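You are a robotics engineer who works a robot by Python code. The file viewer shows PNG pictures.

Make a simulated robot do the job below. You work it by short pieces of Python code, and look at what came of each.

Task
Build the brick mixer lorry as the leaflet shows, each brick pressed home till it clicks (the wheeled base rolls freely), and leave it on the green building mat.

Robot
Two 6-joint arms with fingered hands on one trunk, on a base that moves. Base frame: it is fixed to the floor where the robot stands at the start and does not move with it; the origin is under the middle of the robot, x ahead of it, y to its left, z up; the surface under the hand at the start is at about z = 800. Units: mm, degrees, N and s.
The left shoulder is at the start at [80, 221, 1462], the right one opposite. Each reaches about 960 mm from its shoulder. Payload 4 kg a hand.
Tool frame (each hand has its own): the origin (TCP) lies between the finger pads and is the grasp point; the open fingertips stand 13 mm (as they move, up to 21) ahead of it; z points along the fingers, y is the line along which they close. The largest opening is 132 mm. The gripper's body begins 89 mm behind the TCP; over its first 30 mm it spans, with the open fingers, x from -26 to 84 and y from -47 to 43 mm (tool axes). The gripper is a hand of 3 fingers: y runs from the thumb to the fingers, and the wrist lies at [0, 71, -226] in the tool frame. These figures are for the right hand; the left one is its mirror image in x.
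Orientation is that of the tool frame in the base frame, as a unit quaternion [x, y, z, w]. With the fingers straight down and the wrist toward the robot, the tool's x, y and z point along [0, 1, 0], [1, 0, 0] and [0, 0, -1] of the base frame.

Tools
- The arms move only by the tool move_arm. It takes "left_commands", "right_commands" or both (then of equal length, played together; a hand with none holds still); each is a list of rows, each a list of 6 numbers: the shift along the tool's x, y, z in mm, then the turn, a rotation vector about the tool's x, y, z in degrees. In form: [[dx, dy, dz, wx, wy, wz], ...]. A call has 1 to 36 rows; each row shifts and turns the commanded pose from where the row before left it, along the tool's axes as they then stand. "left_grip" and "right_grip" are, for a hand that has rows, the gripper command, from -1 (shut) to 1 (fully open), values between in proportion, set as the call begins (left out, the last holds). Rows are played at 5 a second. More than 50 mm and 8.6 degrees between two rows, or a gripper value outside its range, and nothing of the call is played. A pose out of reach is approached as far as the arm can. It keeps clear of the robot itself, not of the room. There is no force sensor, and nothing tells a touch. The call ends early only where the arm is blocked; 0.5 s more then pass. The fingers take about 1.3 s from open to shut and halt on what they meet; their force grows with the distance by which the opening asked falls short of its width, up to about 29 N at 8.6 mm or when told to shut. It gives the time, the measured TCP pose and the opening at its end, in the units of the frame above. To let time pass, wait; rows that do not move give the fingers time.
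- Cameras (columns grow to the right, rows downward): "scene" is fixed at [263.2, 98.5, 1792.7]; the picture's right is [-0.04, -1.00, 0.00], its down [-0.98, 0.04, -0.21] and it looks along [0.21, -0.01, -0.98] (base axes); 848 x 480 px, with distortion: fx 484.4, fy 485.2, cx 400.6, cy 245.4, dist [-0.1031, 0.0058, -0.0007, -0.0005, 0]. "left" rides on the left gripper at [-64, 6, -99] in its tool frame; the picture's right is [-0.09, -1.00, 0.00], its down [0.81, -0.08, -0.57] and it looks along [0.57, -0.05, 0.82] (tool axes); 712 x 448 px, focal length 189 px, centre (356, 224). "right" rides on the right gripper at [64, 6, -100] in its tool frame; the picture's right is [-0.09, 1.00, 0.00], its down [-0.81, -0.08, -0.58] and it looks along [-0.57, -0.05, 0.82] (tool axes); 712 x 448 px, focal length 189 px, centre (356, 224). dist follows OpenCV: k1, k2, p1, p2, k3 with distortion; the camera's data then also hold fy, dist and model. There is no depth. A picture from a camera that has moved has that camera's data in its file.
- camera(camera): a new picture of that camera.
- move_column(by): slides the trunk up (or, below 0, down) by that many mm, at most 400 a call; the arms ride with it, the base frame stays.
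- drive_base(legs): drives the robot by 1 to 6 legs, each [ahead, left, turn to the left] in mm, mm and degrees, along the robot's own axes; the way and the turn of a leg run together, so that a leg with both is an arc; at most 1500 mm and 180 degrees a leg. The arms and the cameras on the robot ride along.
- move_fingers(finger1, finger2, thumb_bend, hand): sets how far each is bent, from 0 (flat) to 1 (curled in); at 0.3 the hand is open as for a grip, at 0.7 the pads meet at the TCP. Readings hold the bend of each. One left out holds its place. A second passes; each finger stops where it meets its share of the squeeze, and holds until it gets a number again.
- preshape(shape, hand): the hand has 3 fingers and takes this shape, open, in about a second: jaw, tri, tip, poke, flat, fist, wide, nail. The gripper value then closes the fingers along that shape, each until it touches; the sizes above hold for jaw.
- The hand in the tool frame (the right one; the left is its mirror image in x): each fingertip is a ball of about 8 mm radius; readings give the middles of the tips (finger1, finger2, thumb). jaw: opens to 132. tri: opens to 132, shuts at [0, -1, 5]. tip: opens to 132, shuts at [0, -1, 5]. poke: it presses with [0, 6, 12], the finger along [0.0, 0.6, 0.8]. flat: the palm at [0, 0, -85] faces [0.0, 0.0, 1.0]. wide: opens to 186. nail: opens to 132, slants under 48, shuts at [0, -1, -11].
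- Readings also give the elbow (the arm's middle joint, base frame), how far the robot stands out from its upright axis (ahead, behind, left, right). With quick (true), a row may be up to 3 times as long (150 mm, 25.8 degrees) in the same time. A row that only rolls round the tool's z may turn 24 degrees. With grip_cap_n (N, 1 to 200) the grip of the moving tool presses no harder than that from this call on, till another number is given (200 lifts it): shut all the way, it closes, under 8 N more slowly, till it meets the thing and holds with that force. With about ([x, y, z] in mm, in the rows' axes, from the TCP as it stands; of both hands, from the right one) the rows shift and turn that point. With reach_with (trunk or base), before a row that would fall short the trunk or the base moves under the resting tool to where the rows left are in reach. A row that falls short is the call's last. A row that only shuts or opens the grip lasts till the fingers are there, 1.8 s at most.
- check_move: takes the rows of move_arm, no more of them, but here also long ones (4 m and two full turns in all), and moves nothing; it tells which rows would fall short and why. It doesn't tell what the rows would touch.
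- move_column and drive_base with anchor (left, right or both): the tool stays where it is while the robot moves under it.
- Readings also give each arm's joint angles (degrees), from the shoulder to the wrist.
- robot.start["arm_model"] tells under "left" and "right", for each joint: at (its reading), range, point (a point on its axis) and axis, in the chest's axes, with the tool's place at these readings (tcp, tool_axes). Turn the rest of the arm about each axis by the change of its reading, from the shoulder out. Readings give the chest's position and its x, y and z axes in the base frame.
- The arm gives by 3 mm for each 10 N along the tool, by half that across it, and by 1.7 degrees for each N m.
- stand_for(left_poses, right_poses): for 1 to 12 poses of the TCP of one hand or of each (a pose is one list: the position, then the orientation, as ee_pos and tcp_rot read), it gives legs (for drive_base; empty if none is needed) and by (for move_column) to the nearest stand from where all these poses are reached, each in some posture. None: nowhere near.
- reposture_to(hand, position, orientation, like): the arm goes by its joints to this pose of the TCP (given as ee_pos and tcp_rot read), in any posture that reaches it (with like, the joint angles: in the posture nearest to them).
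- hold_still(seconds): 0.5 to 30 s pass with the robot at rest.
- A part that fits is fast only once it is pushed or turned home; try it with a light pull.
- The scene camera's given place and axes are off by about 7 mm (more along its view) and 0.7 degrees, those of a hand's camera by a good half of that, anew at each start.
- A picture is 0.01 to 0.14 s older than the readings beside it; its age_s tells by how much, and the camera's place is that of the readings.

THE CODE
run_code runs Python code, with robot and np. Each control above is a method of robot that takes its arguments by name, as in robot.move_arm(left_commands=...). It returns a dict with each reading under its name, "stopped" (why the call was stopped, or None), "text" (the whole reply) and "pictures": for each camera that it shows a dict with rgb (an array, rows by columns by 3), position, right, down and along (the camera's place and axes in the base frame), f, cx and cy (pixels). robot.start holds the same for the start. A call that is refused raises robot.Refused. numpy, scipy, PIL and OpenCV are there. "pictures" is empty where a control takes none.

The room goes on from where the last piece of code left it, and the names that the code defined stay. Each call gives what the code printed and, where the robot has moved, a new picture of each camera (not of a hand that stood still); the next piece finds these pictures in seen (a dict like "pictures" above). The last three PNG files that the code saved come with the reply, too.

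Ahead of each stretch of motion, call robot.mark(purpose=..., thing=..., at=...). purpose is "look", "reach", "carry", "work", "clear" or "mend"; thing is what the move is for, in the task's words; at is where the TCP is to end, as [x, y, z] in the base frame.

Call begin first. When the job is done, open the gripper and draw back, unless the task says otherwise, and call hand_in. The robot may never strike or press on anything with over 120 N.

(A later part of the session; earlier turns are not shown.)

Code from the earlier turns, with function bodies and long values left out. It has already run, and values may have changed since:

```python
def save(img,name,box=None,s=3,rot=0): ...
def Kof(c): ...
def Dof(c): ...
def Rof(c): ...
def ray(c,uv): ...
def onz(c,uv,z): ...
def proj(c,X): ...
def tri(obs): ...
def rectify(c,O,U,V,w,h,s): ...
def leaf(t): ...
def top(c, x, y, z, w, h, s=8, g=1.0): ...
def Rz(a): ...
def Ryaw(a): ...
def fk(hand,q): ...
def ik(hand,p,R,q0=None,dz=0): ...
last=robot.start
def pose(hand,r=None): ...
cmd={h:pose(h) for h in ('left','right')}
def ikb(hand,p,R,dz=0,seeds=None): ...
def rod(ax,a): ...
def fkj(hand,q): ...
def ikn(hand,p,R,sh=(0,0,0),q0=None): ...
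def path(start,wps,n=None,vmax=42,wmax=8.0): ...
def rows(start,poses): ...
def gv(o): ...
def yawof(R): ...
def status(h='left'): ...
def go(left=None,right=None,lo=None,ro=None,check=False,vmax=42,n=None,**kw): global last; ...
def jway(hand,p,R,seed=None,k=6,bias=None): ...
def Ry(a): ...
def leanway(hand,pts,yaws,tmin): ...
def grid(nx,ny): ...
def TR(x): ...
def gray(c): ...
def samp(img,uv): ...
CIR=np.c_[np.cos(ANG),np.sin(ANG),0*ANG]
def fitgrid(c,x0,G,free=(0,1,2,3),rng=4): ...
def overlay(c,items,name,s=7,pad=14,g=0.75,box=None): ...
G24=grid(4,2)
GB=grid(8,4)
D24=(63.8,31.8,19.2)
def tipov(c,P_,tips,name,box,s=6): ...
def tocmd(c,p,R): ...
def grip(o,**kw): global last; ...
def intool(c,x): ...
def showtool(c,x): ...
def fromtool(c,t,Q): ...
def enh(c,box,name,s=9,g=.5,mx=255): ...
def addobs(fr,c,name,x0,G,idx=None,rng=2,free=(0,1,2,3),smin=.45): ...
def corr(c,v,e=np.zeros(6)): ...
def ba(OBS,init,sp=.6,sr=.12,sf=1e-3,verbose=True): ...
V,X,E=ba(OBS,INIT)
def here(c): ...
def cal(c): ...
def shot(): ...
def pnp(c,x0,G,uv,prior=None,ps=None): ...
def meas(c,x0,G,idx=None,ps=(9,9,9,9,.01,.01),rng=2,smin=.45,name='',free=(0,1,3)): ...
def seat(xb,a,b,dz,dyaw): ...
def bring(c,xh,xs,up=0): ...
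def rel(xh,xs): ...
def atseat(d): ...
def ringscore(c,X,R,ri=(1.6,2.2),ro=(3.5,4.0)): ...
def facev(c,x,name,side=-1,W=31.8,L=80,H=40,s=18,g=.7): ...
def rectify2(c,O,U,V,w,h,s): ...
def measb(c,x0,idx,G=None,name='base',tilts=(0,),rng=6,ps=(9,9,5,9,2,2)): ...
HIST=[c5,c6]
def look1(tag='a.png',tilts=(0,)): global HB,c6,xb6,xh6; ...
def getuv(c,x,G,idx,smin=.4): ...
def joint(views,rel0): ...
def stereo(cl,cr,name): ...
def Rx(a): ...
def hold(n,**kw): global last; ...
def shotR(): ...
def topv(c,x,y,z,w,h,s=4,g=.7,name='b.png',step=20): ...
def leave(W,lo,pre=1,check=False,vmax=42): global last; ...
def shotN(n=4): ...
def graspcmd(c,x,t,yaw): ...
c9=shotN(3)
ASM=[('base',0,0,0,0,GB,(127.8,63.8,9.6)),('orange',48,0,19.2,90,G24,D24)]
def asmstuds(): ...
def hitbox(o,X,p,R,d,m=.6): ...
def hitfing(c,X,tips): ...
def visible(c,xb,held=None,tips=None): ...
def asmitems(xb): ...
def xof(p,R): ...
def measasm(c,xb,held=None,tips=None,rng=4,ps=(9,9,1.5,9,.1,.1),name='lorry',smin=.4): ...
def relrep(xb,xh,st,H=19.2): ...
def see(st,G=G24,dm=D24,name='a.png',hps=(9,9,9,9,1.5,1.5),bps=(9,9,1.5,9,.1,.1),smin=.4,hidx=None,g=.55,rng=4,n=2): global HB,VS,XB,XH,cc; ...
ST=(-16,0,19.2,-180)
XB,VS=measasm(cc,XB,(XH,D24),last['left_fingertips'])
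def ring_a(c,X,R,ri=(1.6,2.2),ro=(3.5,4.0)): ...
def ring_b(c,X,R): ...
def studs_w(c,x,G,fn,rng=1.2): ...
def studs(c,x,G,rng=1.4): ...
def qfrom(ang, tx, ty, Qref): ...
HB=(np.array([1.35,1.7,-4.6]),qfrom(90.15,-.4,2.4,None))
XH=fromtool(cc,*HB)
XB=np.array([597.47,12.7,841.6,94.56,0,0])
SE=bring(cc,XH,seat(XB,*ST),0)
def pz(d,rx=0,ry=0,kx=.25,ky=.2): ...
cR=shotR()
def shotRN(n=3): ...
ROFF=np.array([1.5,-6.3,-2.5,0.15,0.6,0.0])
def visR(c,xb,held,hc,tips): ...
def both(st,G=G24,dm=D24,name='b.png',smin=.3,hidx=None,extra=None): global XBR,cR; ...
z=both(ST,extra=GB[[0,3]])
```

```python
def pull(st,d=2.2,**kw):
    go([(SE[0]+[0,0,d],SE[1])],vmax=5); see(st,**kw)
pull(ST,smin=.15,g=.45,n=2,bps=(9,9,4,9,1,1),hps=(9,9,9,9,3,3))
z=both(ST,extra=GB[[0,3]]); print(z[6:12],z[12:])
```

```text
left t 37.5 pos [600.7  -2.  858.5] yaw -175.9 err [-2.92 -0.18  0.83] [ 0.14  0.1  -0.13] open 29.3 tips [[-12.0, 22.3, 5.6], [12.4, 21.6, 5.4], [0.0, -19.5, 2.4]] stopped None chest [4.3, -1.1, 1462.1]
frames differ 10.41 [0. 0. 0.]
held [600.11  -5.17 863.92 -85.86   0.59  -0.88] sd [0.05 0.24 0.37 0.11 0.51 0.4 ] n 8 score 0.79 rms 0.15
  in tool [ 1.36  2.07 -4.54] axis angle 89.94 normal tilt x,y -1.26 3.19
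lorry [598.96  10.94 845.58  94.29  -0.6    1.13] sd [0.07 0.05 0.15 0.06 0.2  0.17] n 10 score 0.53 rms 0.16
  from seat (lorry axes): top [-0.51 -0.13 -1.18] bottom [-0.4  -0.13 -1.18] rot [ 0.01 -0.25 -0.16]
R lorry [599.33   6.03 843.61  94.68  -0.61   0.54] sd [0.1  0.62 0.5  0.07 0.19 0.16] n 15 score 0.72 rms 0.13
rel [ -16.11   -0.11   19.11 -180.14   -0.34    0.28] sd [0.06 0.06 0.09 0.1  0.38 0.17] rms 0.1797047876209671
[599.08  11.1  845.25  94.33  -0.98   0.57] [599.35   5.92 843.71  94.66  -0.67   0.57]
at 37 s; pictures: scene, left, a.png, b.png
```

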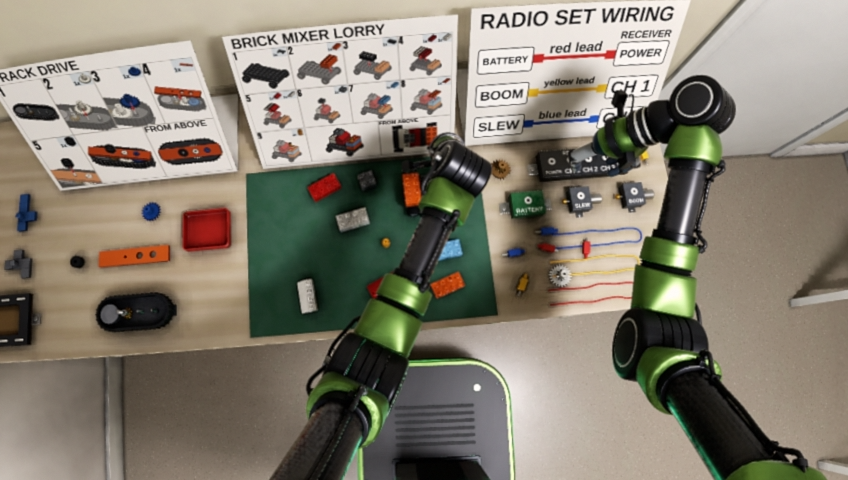

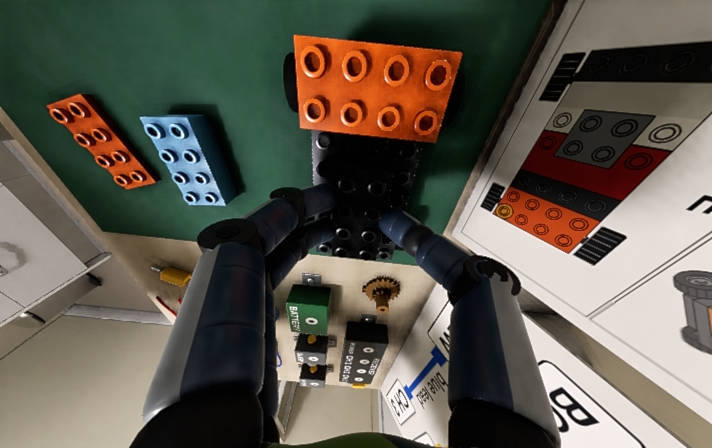

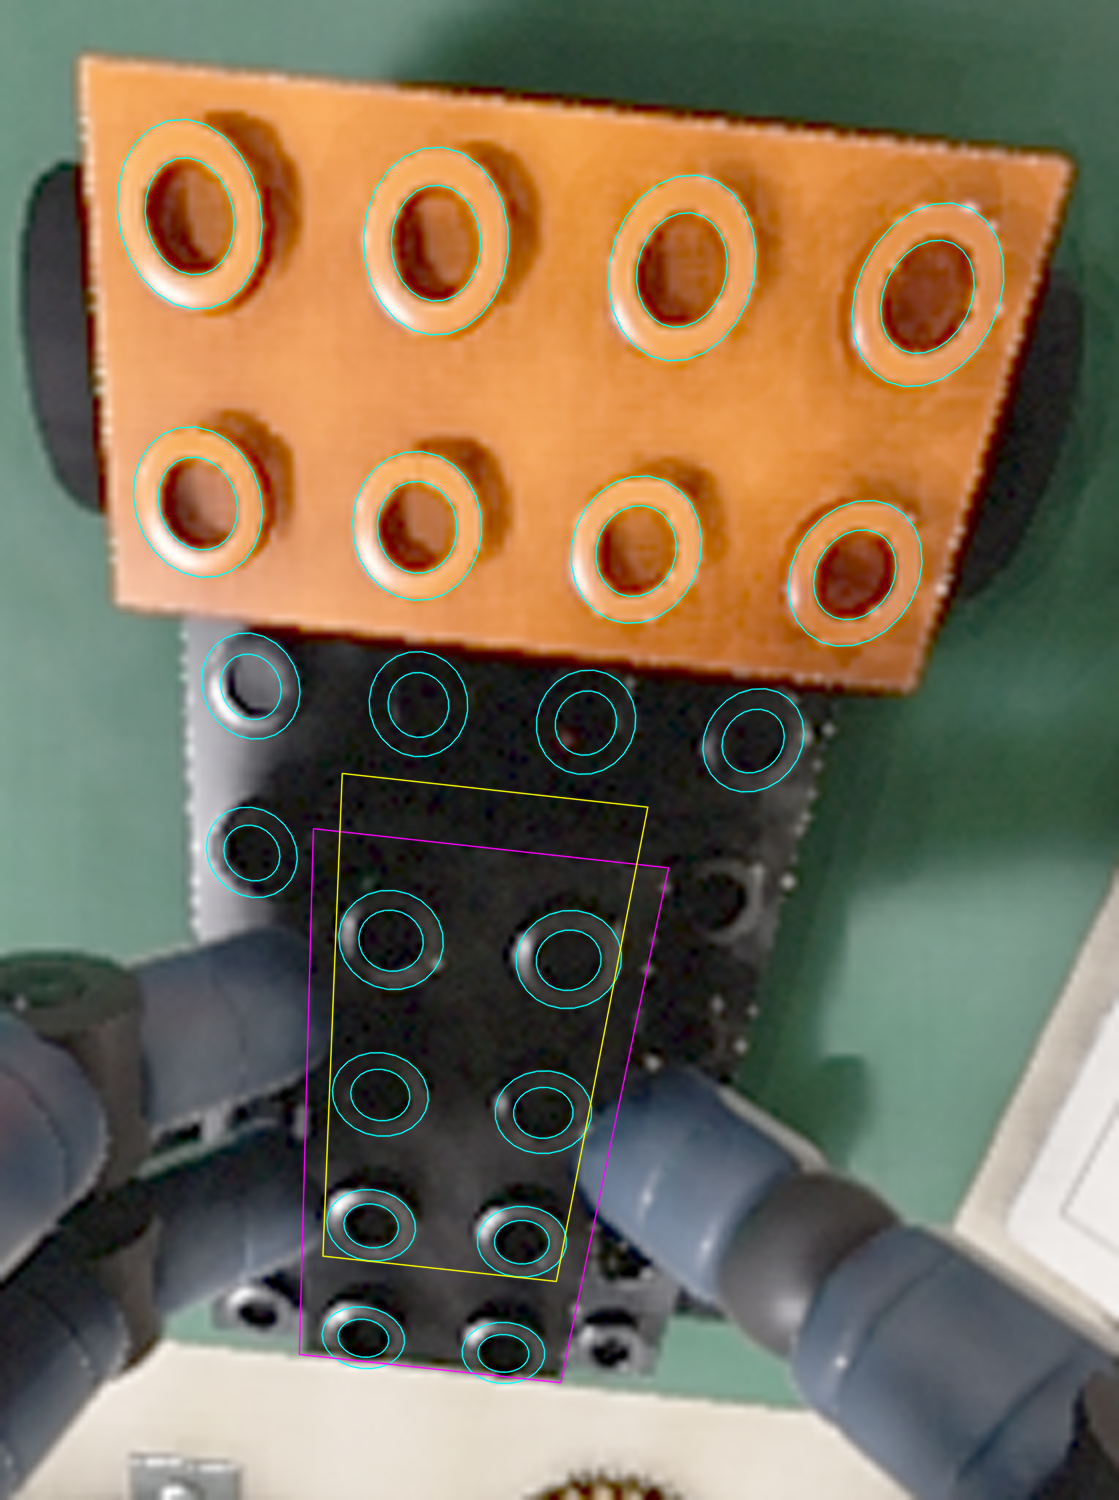

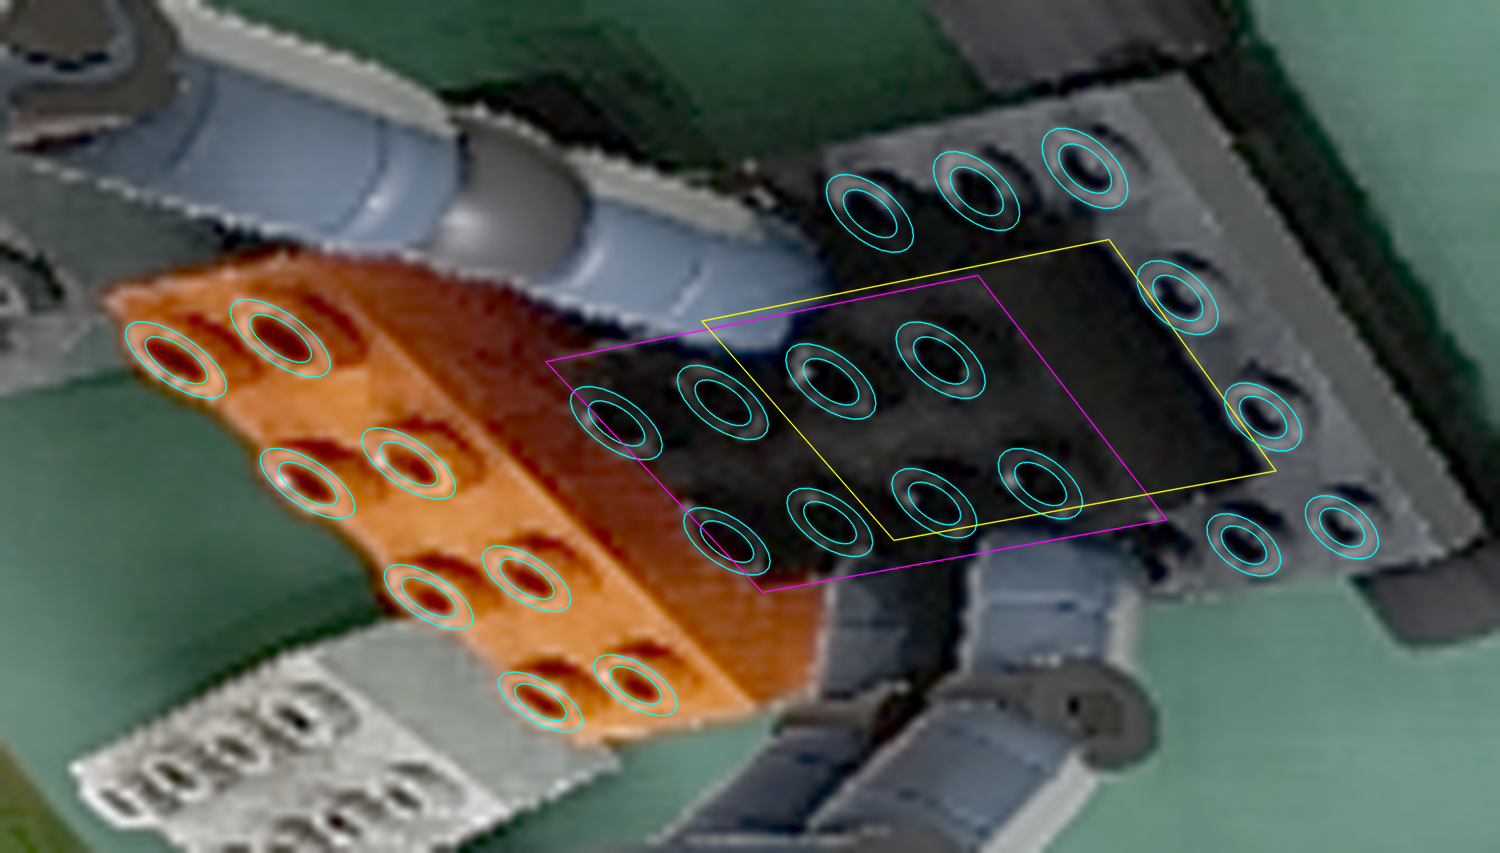

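```python
ASM.append(('black',-16,0,19.2,0,G24,D24))
go([(SE[0]+[0,0,-1.6],SE[1])],n=2)
robot.mark(purpose="reach",thing="red brick",at=[618,245,822])
p0,R0_=cmd['left']
OFF=np.array([-2.3,0,0.7])   # measured minus commanded, in free air
def freecmd(p,yaw): return (np.array(p,float)-OFF,Ryaw(yaw))
W=[(p0+[0,0,3],R0_),(p0+[0,4,42],Ryaw(-174)),freecmd((605,125,905),-118),freecmd((618,245.5,880),-62.2)]
leave(W,80,pre=2)
cc=shotN(2)
xr=meas(cc,X['red'],G24,ps=(9,9,1,9,.01,.01),name='red',rng=3); showtool(cc,xr)
overlay(cc,[(xr,G24,D24)],'a.png',s=10,pad=30)
```

```text
left t 38.1 pos [601.1  -1.1 855. ] yaw -175.9 err [-2.52  0.72  1.13] [ 0.14  0.1  -0.13] open 29.3 tips [[-12.0, 22.3, 5.6], [12.4, 21.6, 5.4], [0.0, -19.5, 2.4]] stopped None chest [4.3, -1.1, 1462.1]
left t 43.2 pos [618.1 245.1 879.7] yaw -62.5 err [-2.2 -0.4  0.4] [ 0.33  0.08 -0.26] open 79.2 tips [[-11.6, 48.2, 4.8], [12.0, 47.0, 4.8], [0.0, -49.3, 4.1]] stopped None chest [3.7, 0.1, 1462.9]
frames differ 7.06 [0. 0. 0.]
red [618.49 244.93 828.47 -62.06   0.    -0.  ] sd [0.12 0.09 0.33 0.14 0.01 0.01] n 8 score 0.82 rms 0.07
  in tool [-0.19  0.88 51.8 ] axis angle 0.45 normal tilt x,y 0.30 -0.27
at 43 s; pictures: scene, left, a.png
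```

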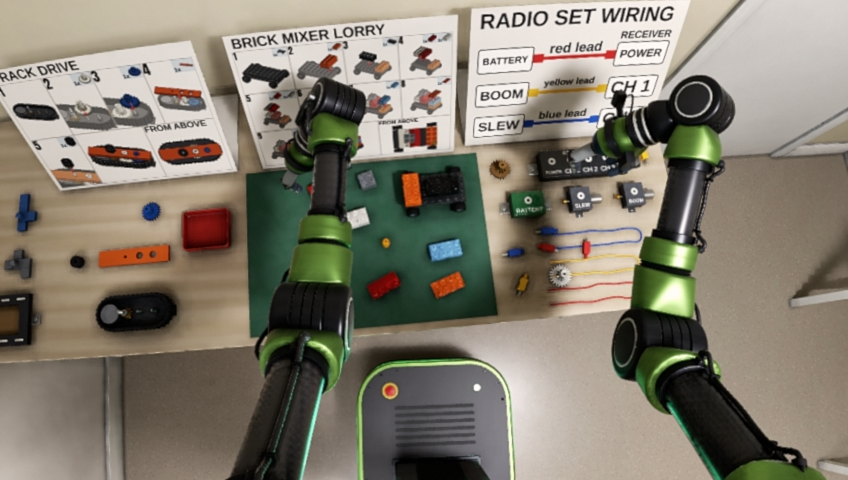

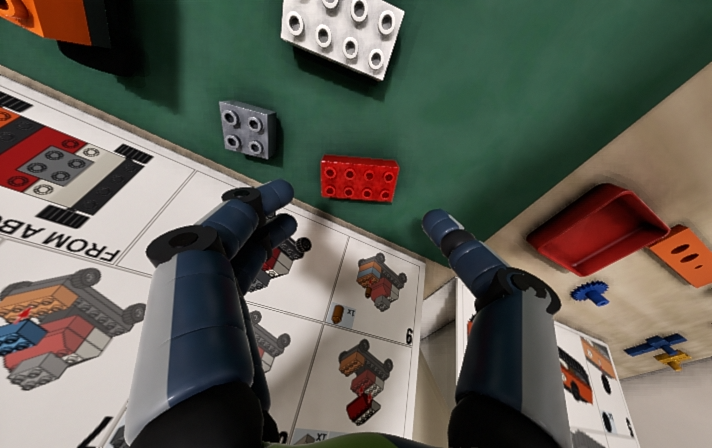

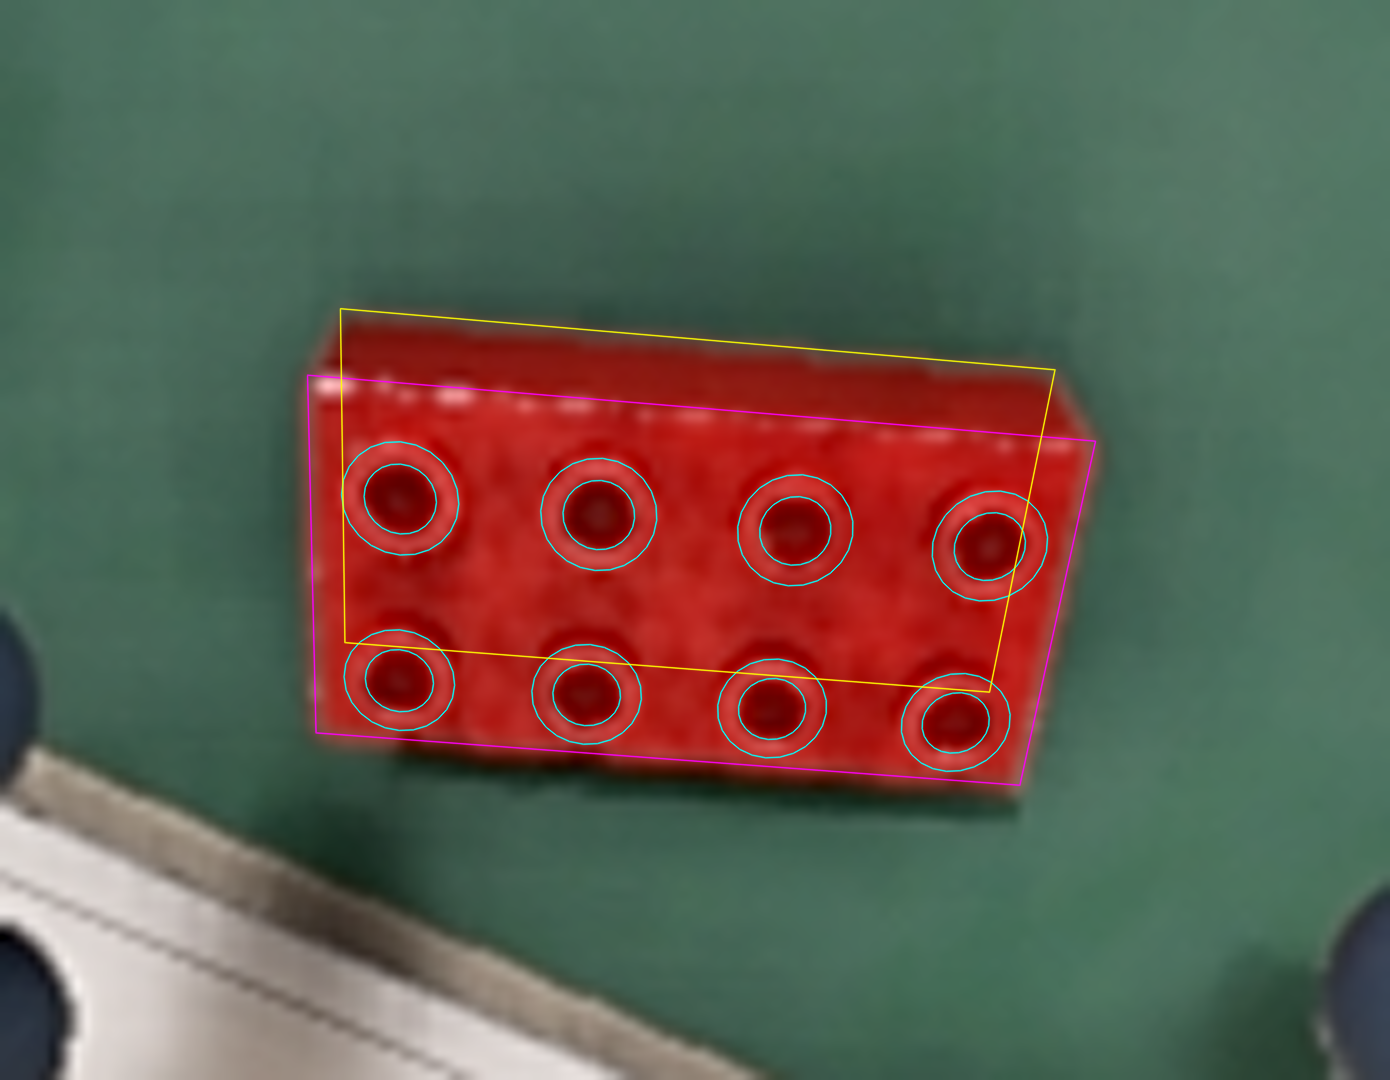

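```python
def take(x,t,yaw,G=G24,dm=D24,lo=None,smin=.3,hidx=None,tol=(2.0,4.0,2.0),**kw):
    global cc,XH,HB
    go([graspcmd(cc,x,t,yaw)],lo=lo,vmax=22)
    cc=shotN(1); x1=meas(cc,np.r_[x[:4],0,0],G,hidx,ps=(9,9,1.5,9,.01,.01),name='before',smin=smin,rng=3); showtool(cc,x1)
    e=intool(cc,x1)[0]-np.array(t)
    if (np.abs(e)>tol).any(): print('off',e); XH=x1; overlay(cc,[(x1,G,dm)],'a.png',s=10,pad=30); return False
    grip(0,**kw)
    cc=shotN(2); XH=meas(cc,x1,G,hidx,ps=(9,9,3,9,1.5,1.5),name='gripped',smin=smin,rng=3); showtool(cc,XH); HB=intool(cc,XH)
    overlay(cc,[(XH,G,dm)],'c.png',s=10,pad=30); return True
if take(xr,(-.5,1.0,-6),-62.1):
    XB=np.array([599.0,11.5,841.4,94.5,0,0]); ST=(0,0,38.4,90)
    robot.mark(purpose="carry",thing="red brick",at=[599,12,874])
    p0,R0_=cmd['left']; end=bring(cc,XH,seat(XB,*ST),28)
    W=[(p0+[-2,-3,42],R0_),freecmd((603,140,912),-115),(end[0]+[0,22,10],Rz(9)@end[1]),end]
    go(W,check=True); go(W); see(ST)
```

```text
left t 44.7 pos [619.  246.  821.8] yaw -61.9 err [-1.64 -0.1   0.31] [ 0.33  0.08 -0.07] open 79.2 tips [[-11.6, 48.2, 4.8], [12.0, 47.0, 4.8], [0.0, -49.3, 4.1]] stopped None chest [3.6, -0.1, 1462.9]
frames differ 0.0 [0. 0. 0.]
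before [618.94 246.08 828.57 -62.14   0.    -0.  ] sd [0.09 0.07 0.16 0.12 0.01 0.01] n 8 score 0.87 rms 0.08
  in tool [-0.62  0.46 -5.72] axis angle -0.29 normal tilt x,y -0.06 -0.15
left t 46.5 pos [619.2 245.9 821.9] yaw -61.9 err [-1.44 -0.2   0.41] [ 0.33  0.08 -0.07] open 57.2 tips [[-12.4, 38.3, 4.6], [11.7, 37.9, 4.5], [-0.6, -37.2, 2.6]] stopped None chest [3.7, -0.1, 1462.9]
frames differ 3.29 [0. 0. 0.]
gripped [619.53 245.1  829.33 -62.11   0.53   0.82] sd [0.09 0.07 0.16 0.2  0.41 0.33] n 8 score 0.85 rms 0.06
  in tool [-0.76  1.49 -6.37] axis angle -0.24 normal tilt x,y -0.58 0.67
16 rows: every row is in reach
left fingertips at the last pose, as now bent (base frame): [[560.0, 19.0, 896.0], [562.0, -5.0, 896.0], [636.0, 13.0, 897.0]]
left t 51.0 pos [599.8   9.5 900. ] yaw -175.4 err [-1.83 -0.74  0.07] [-0.07  0.09 -0.19] open 57.1 tips [[-12.4, 38.3, 4.6], [11.7, 37.9, 4.5], [0.4, -35.9, 3.0]] stopped None chest [4.9, -1.7, 1462.9]
frames differ 6.29 [0. 0. 0.]
held [ 599.04    9.46  906.96 -175.83   -0.75   -1.03] sd [0.05 0.12 0.18 0.21 0.42 0.34] n 8 score 0.96 rms 0.10
  in tool [-0.41  1.67 -6.17] axis angle -0.49 normal tilt x,y 0.01 0.18
lorry [600.05  12.44 842.13  94.49   0.05   0.13] sd [0.08 0.05 0.21 0.09 0.1  0.12] n 11 score 0.69 rms 0.19
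  from seat (lorry axes): top [-3.04  1.3  26.43] bottom [-2.67  1.71 26.43] rot [ 0.99 -0.89 -0.33]
at 51 s; pictures: scene, left, c.png, a.png
```

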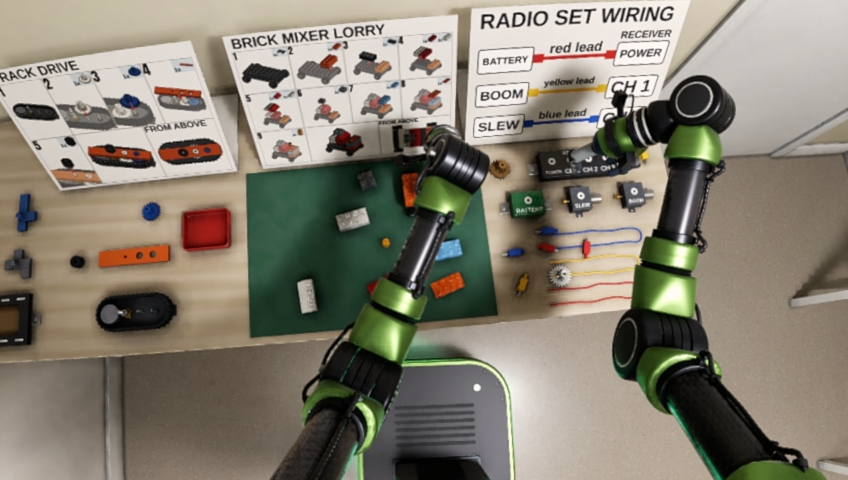

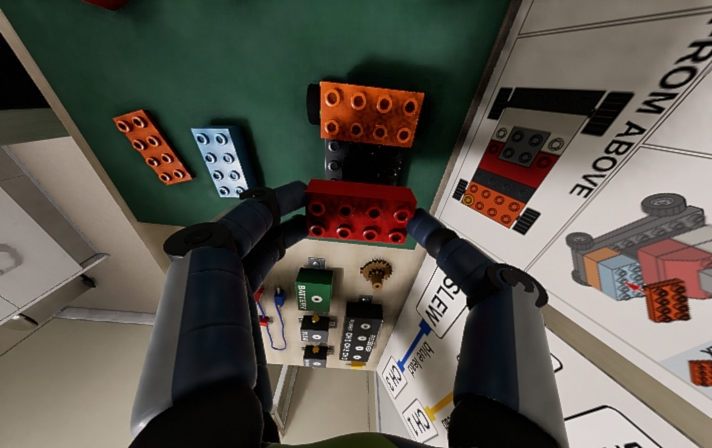

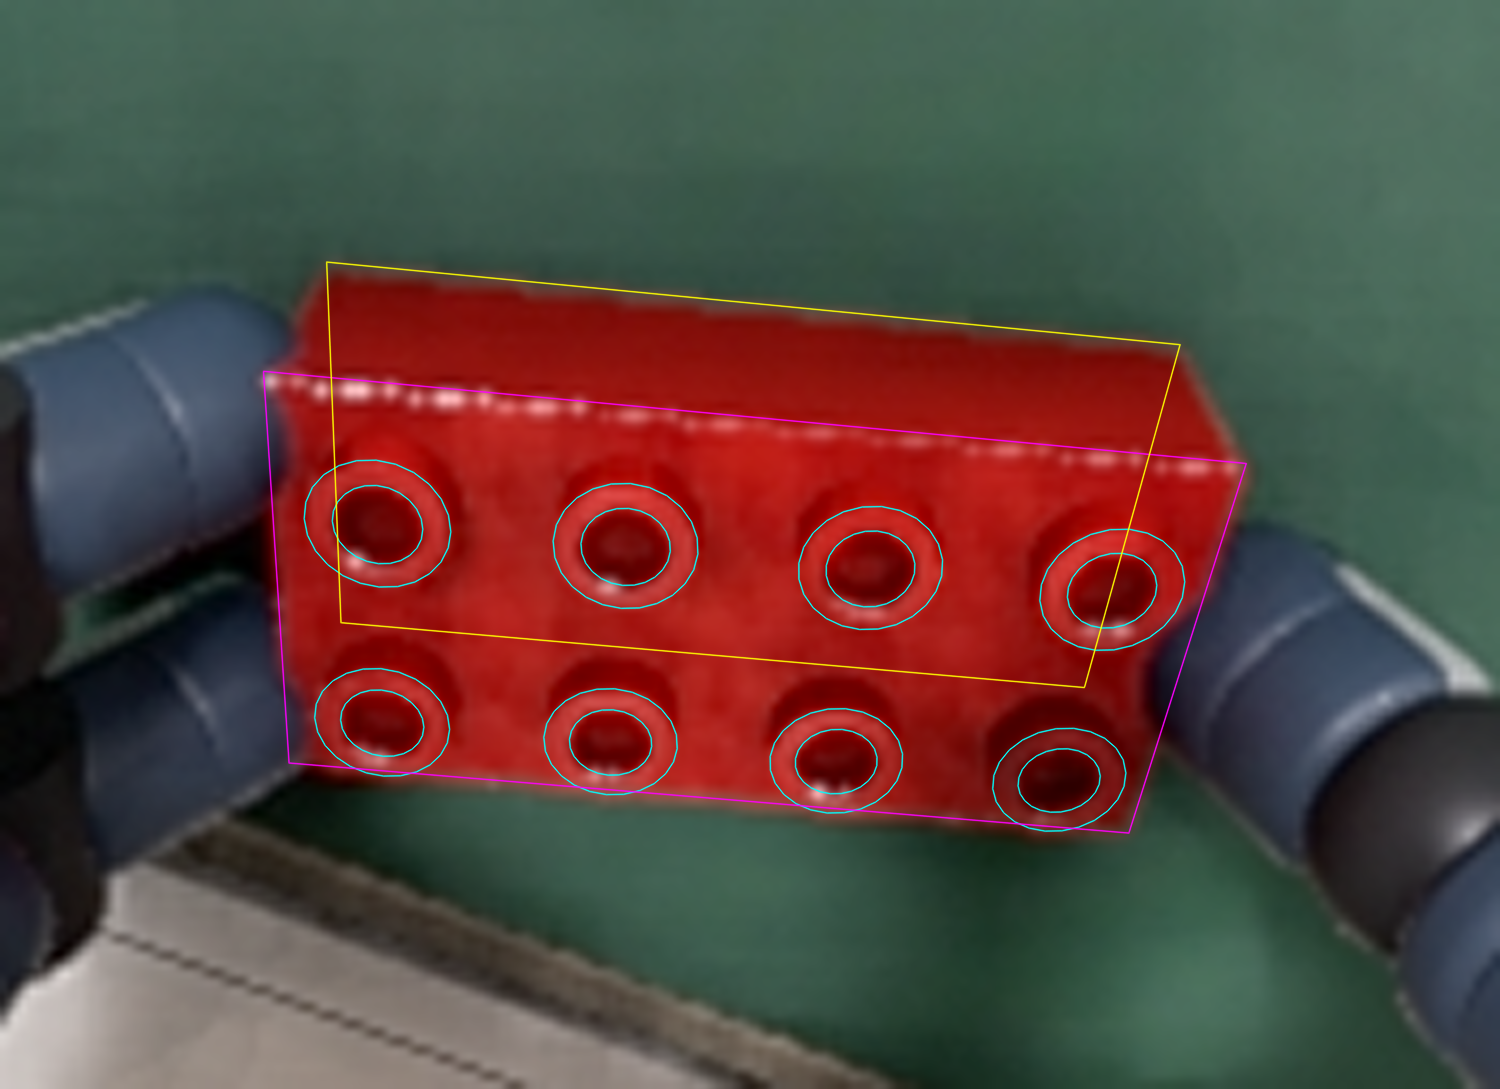

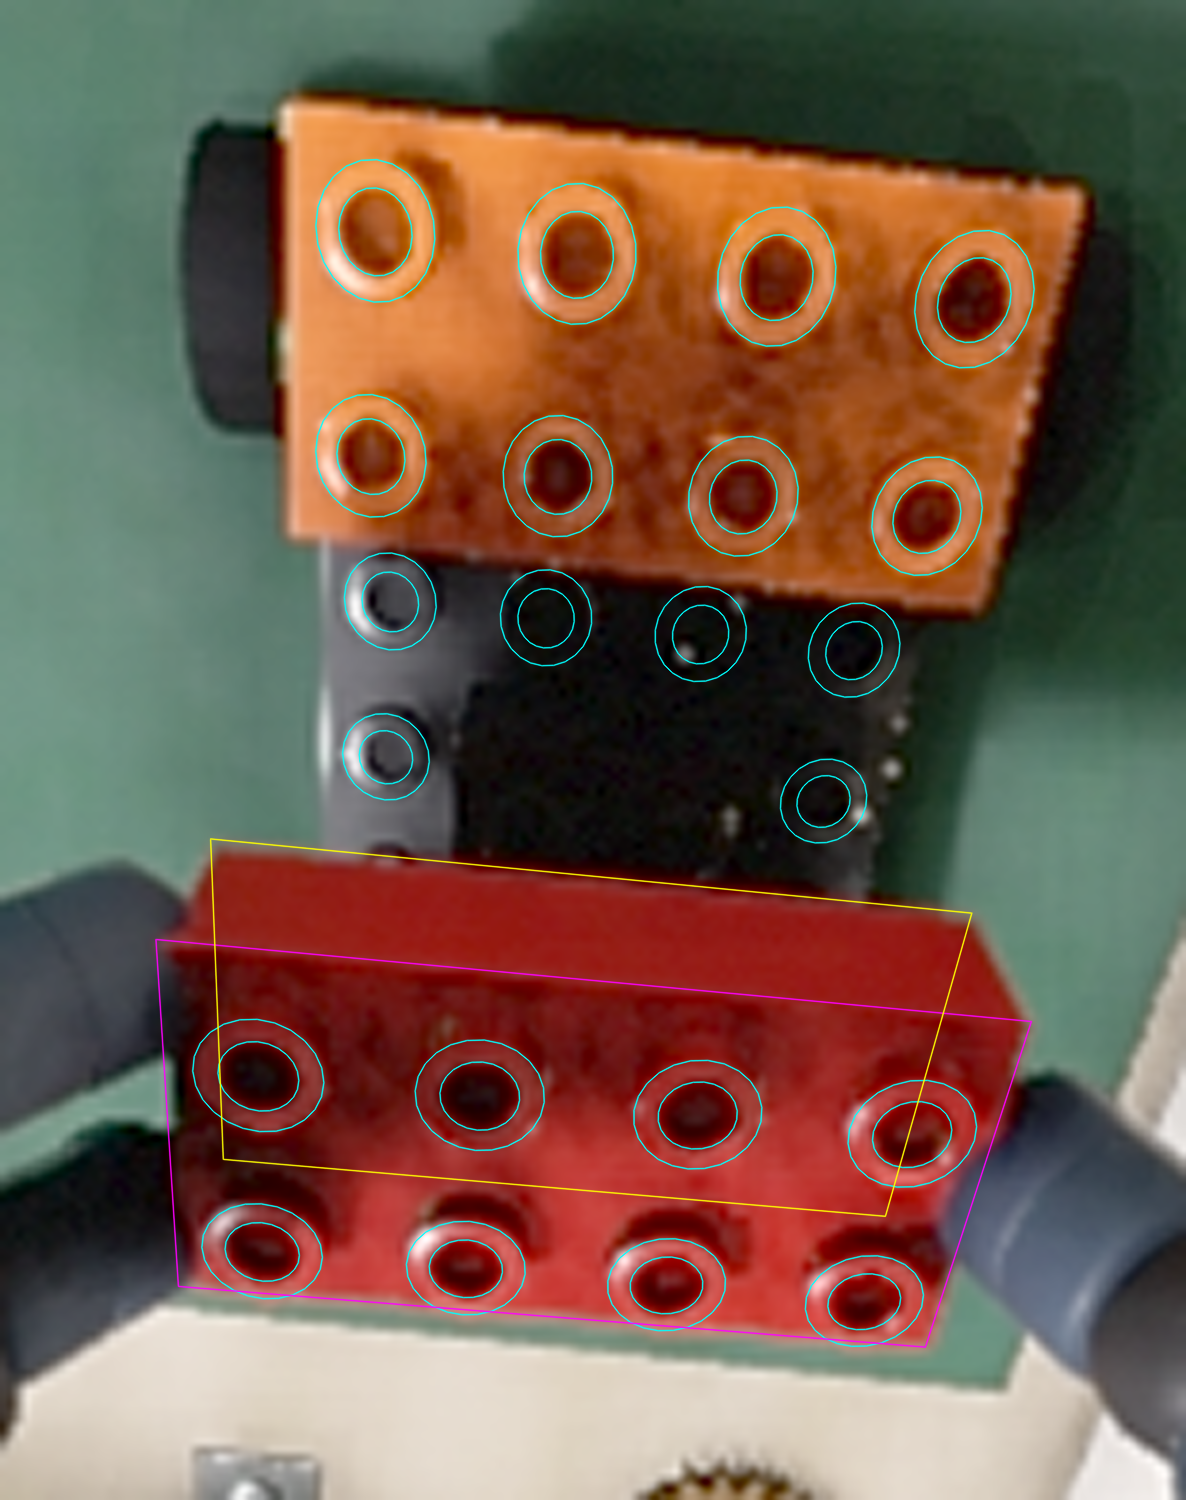

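```python
go([bring(cc,XH,seat(XB,*ST),8.5)],vmax=10)
see(ST); z=both(ST); print(z[6:12],z[12:])
```

```text
left t 51.9 pos [600.3  12.9 882.4] yaw -175.2 err [-2.46 -0.26  0.37] [ 0.16  0.19 -0.36] open 57.1 tips [[-12.4, 38.3, 4.6], [11.7, 37.9, 4.5], [0.4, -35.9, 3.0]] stopped None chest [4.8, -1.7, 1462.9]
frames differ 6.39 [0. 0. 0.]
held [ 598.47   11.87  888.86 -175.9    -0.13   -0.04] sd [0.04 0.12 0.18 0.21 0.41 0.33] n 8 score 0.96 rms 0.09
  in tool [-0.43  1.66 -6.19] axis angle -0.50 normal tilt x,y -0.06 0.18
lorry [599.02  11.73 841.17  94.36   0.01  -0.  ] sd [0.09 0.05 0.2  0.09 0.1  0.1 ] n 8 score 0.95 rms 0.09
  from seat (lorry axes): top [0.18 0.54 9.3 ] bottom [0.23 0.55 9.3 ] rot [ 0.03 -0.12 -0.26]
R lorry [600.63   6.44 838.73  94.09  -0.29   0.03] sd [0.19 0.64 0.55 0.19 0.24 0.26] n 13 score 0.68 rms 0.18
rel [ 0.37  0.47 48.05 90.   -0.03  0.22] sd [0.1  0.14 0.12 0.13 0.37 0.25] rms 0.1466296096929557
[598.99  11.84 840.83  94.31  -0.07  -0.36] [600.54   6.87 838.39  94.12  -0.2   -0.07]
at 52 s; pictures: scene, left, a.png, b.png
```

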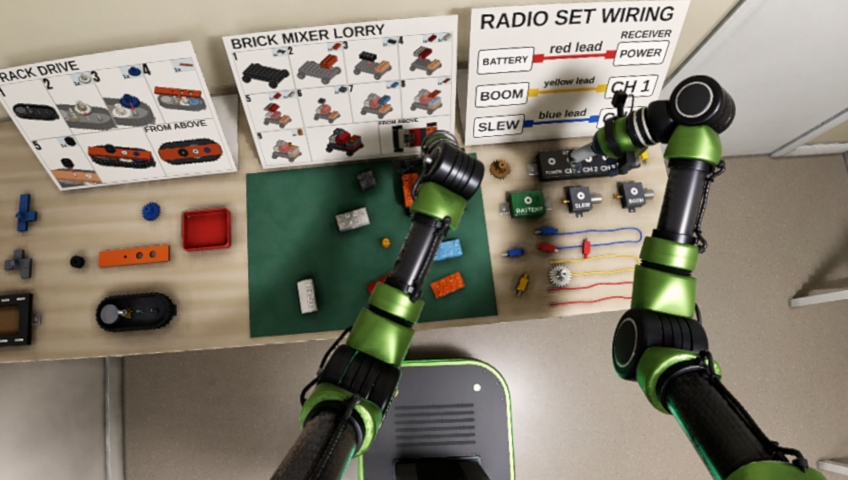

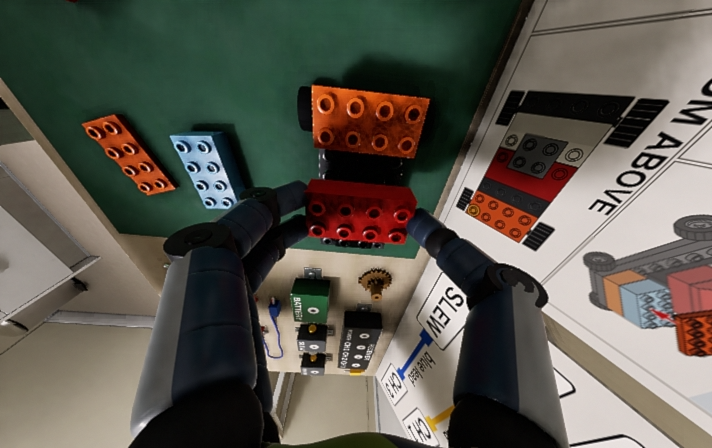

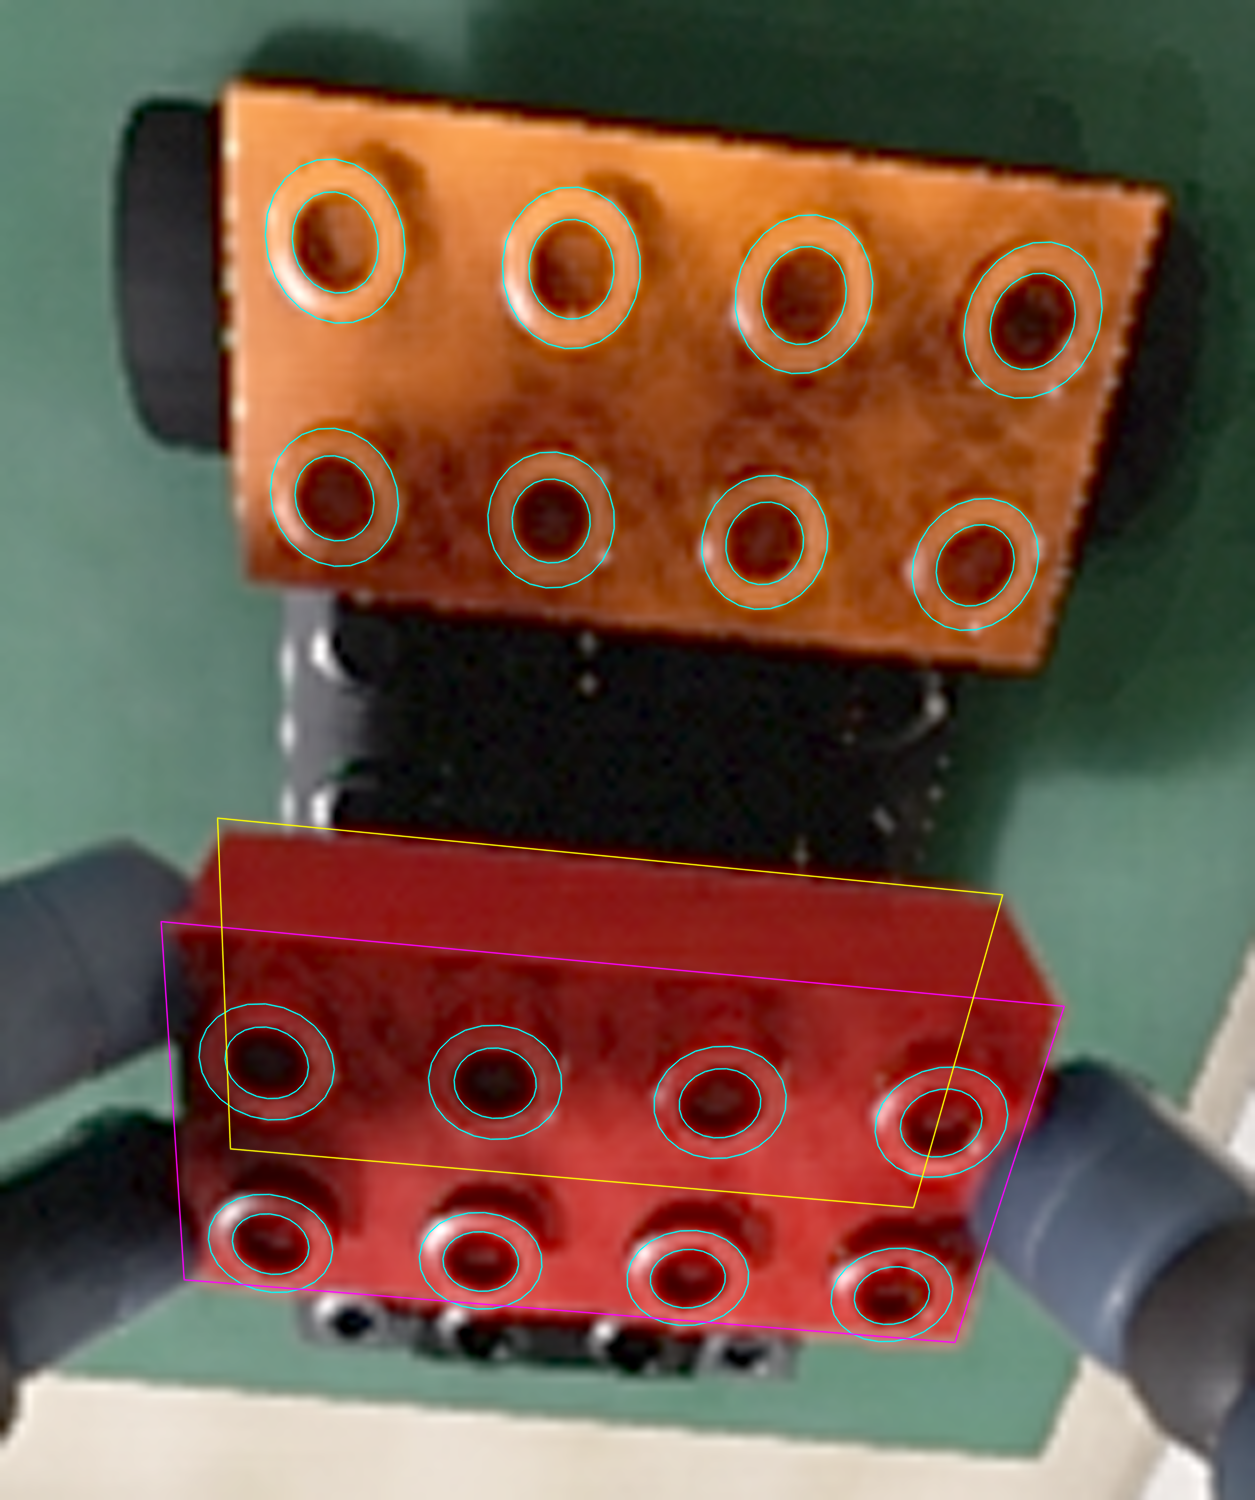

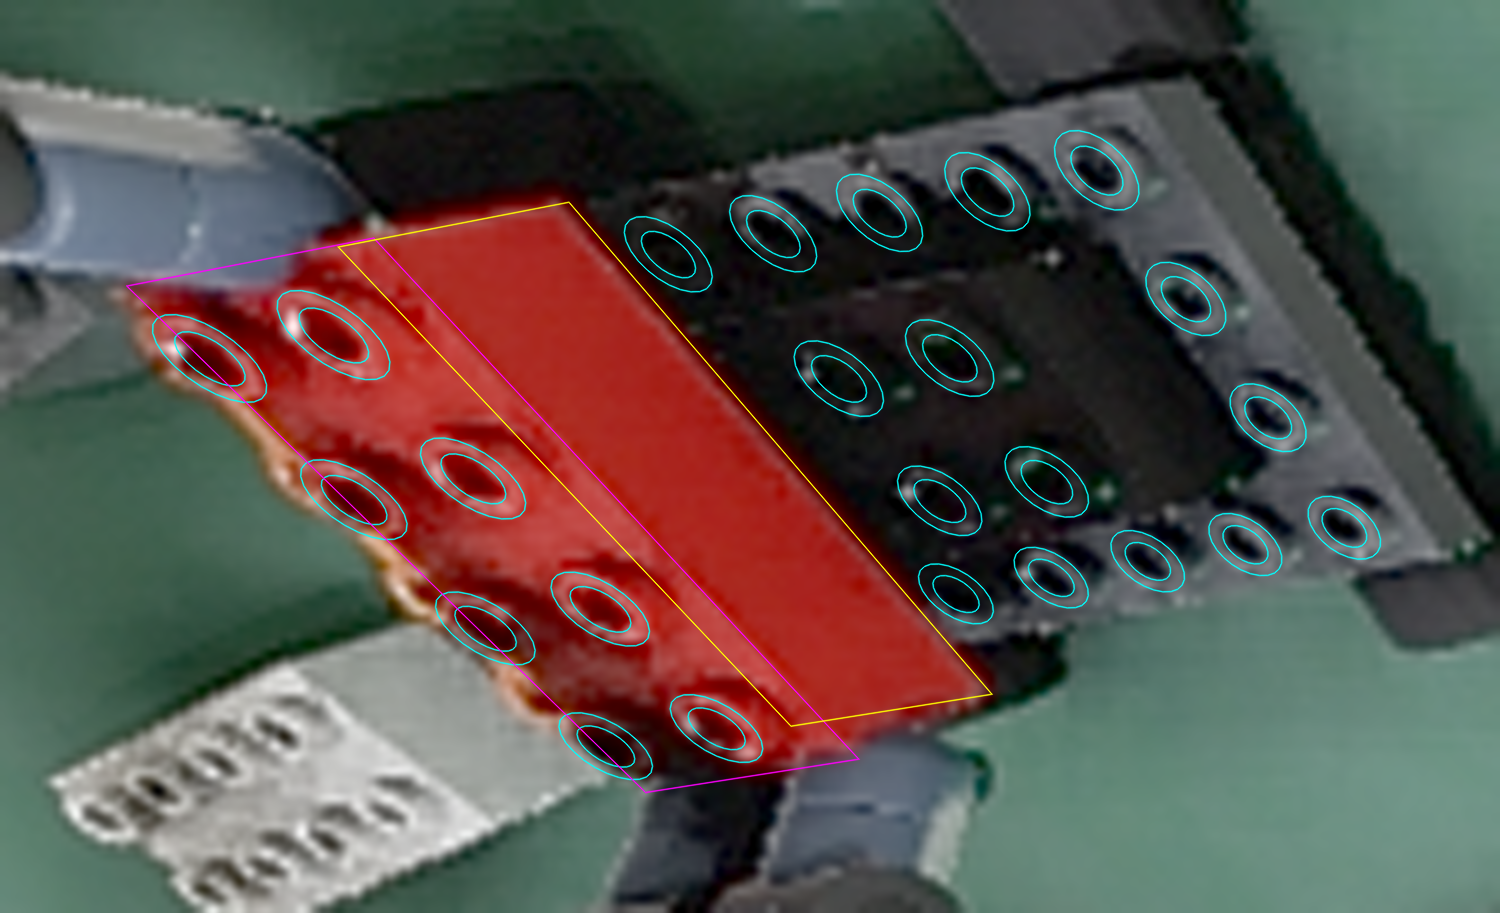

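```python
def usejoint(z):
    global XB,XH
    pb,Rb=TR(np.r_[z[6:10],0,0]); pr,Rr_=TR(z[:6]); XB=np.r_[z[6:10],0,0]
    return xof(pb+Rb@pr,Rb@Rr_)
SE=bring(cc,XH,seat(XB,*ST),0)
robot.mark(purpose="work",thing="red brick",at=[600,12,873])
go([pz(4.5),pz(3),pz(-5,ry=.5),pz(-13,ry=1.0)],vmax=2.8)
see(ST,bps=(9,9,1.5,9,.4,.4),hps=(9,9,9,9,3,3)); z=both(ST); print(z[6:12],z[12:])
```

```text
left t 53.9 pos [599.8  13.2 875.3] yaw -174.8 err [-0.26 -2.41 15.56] [-0.05 -0.62 -0.2 ] open 57.8 tips [[-12.4, 38.3, 4.6], [11.7, 37.9, 4.5], [0.4, -35.9, 3.0]] stopped None chest [0.2, -1.4, 1463.7]
frames differ 5.69 [0. 0. 0.]
held [ 598.41   13.98  883.1  -175.67    0.59   -0.44] sd [0.05 0.14 0.19 0.29 0.41 0.44] n 8 score 0.96 rms 0.16
  in tool [-0.64  2.21 -8.18] axis angle -0.72 normal tilt x,y -0.27 0.01
lorry [598.65  12.69 840.61  94.27   0.36   0.12] sd [0.07 0.06 0.11 0.05 0.21 0.1 ] n 12 score 0.94 rms 0.13
  from seat (lorry axes): top [1.21 0.41 4.09] bottom [1.02 0.44 4.09] rot [0.08 0.47 0.06]
R lorry [600.73   5.59 838.6   94.39  -0.11   0.07] sd [0.1  0.6  0.48 0.07 0.16 0.14] n 18 score 0.73 rms 0.19
rel [ 1.24  0.29 42.58 90.27  0.15  0.05] sd [0.08 0.08 0.1  0.13 0.29 0.19] rms 0.1688464773312238
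[598.67  12.68 840.56  94.24   0.18   0.15] [600.72   5.69 838.52  94.4    0.03   0.06]
at 54 s; pictures: scene, left, a.png, b.png
```

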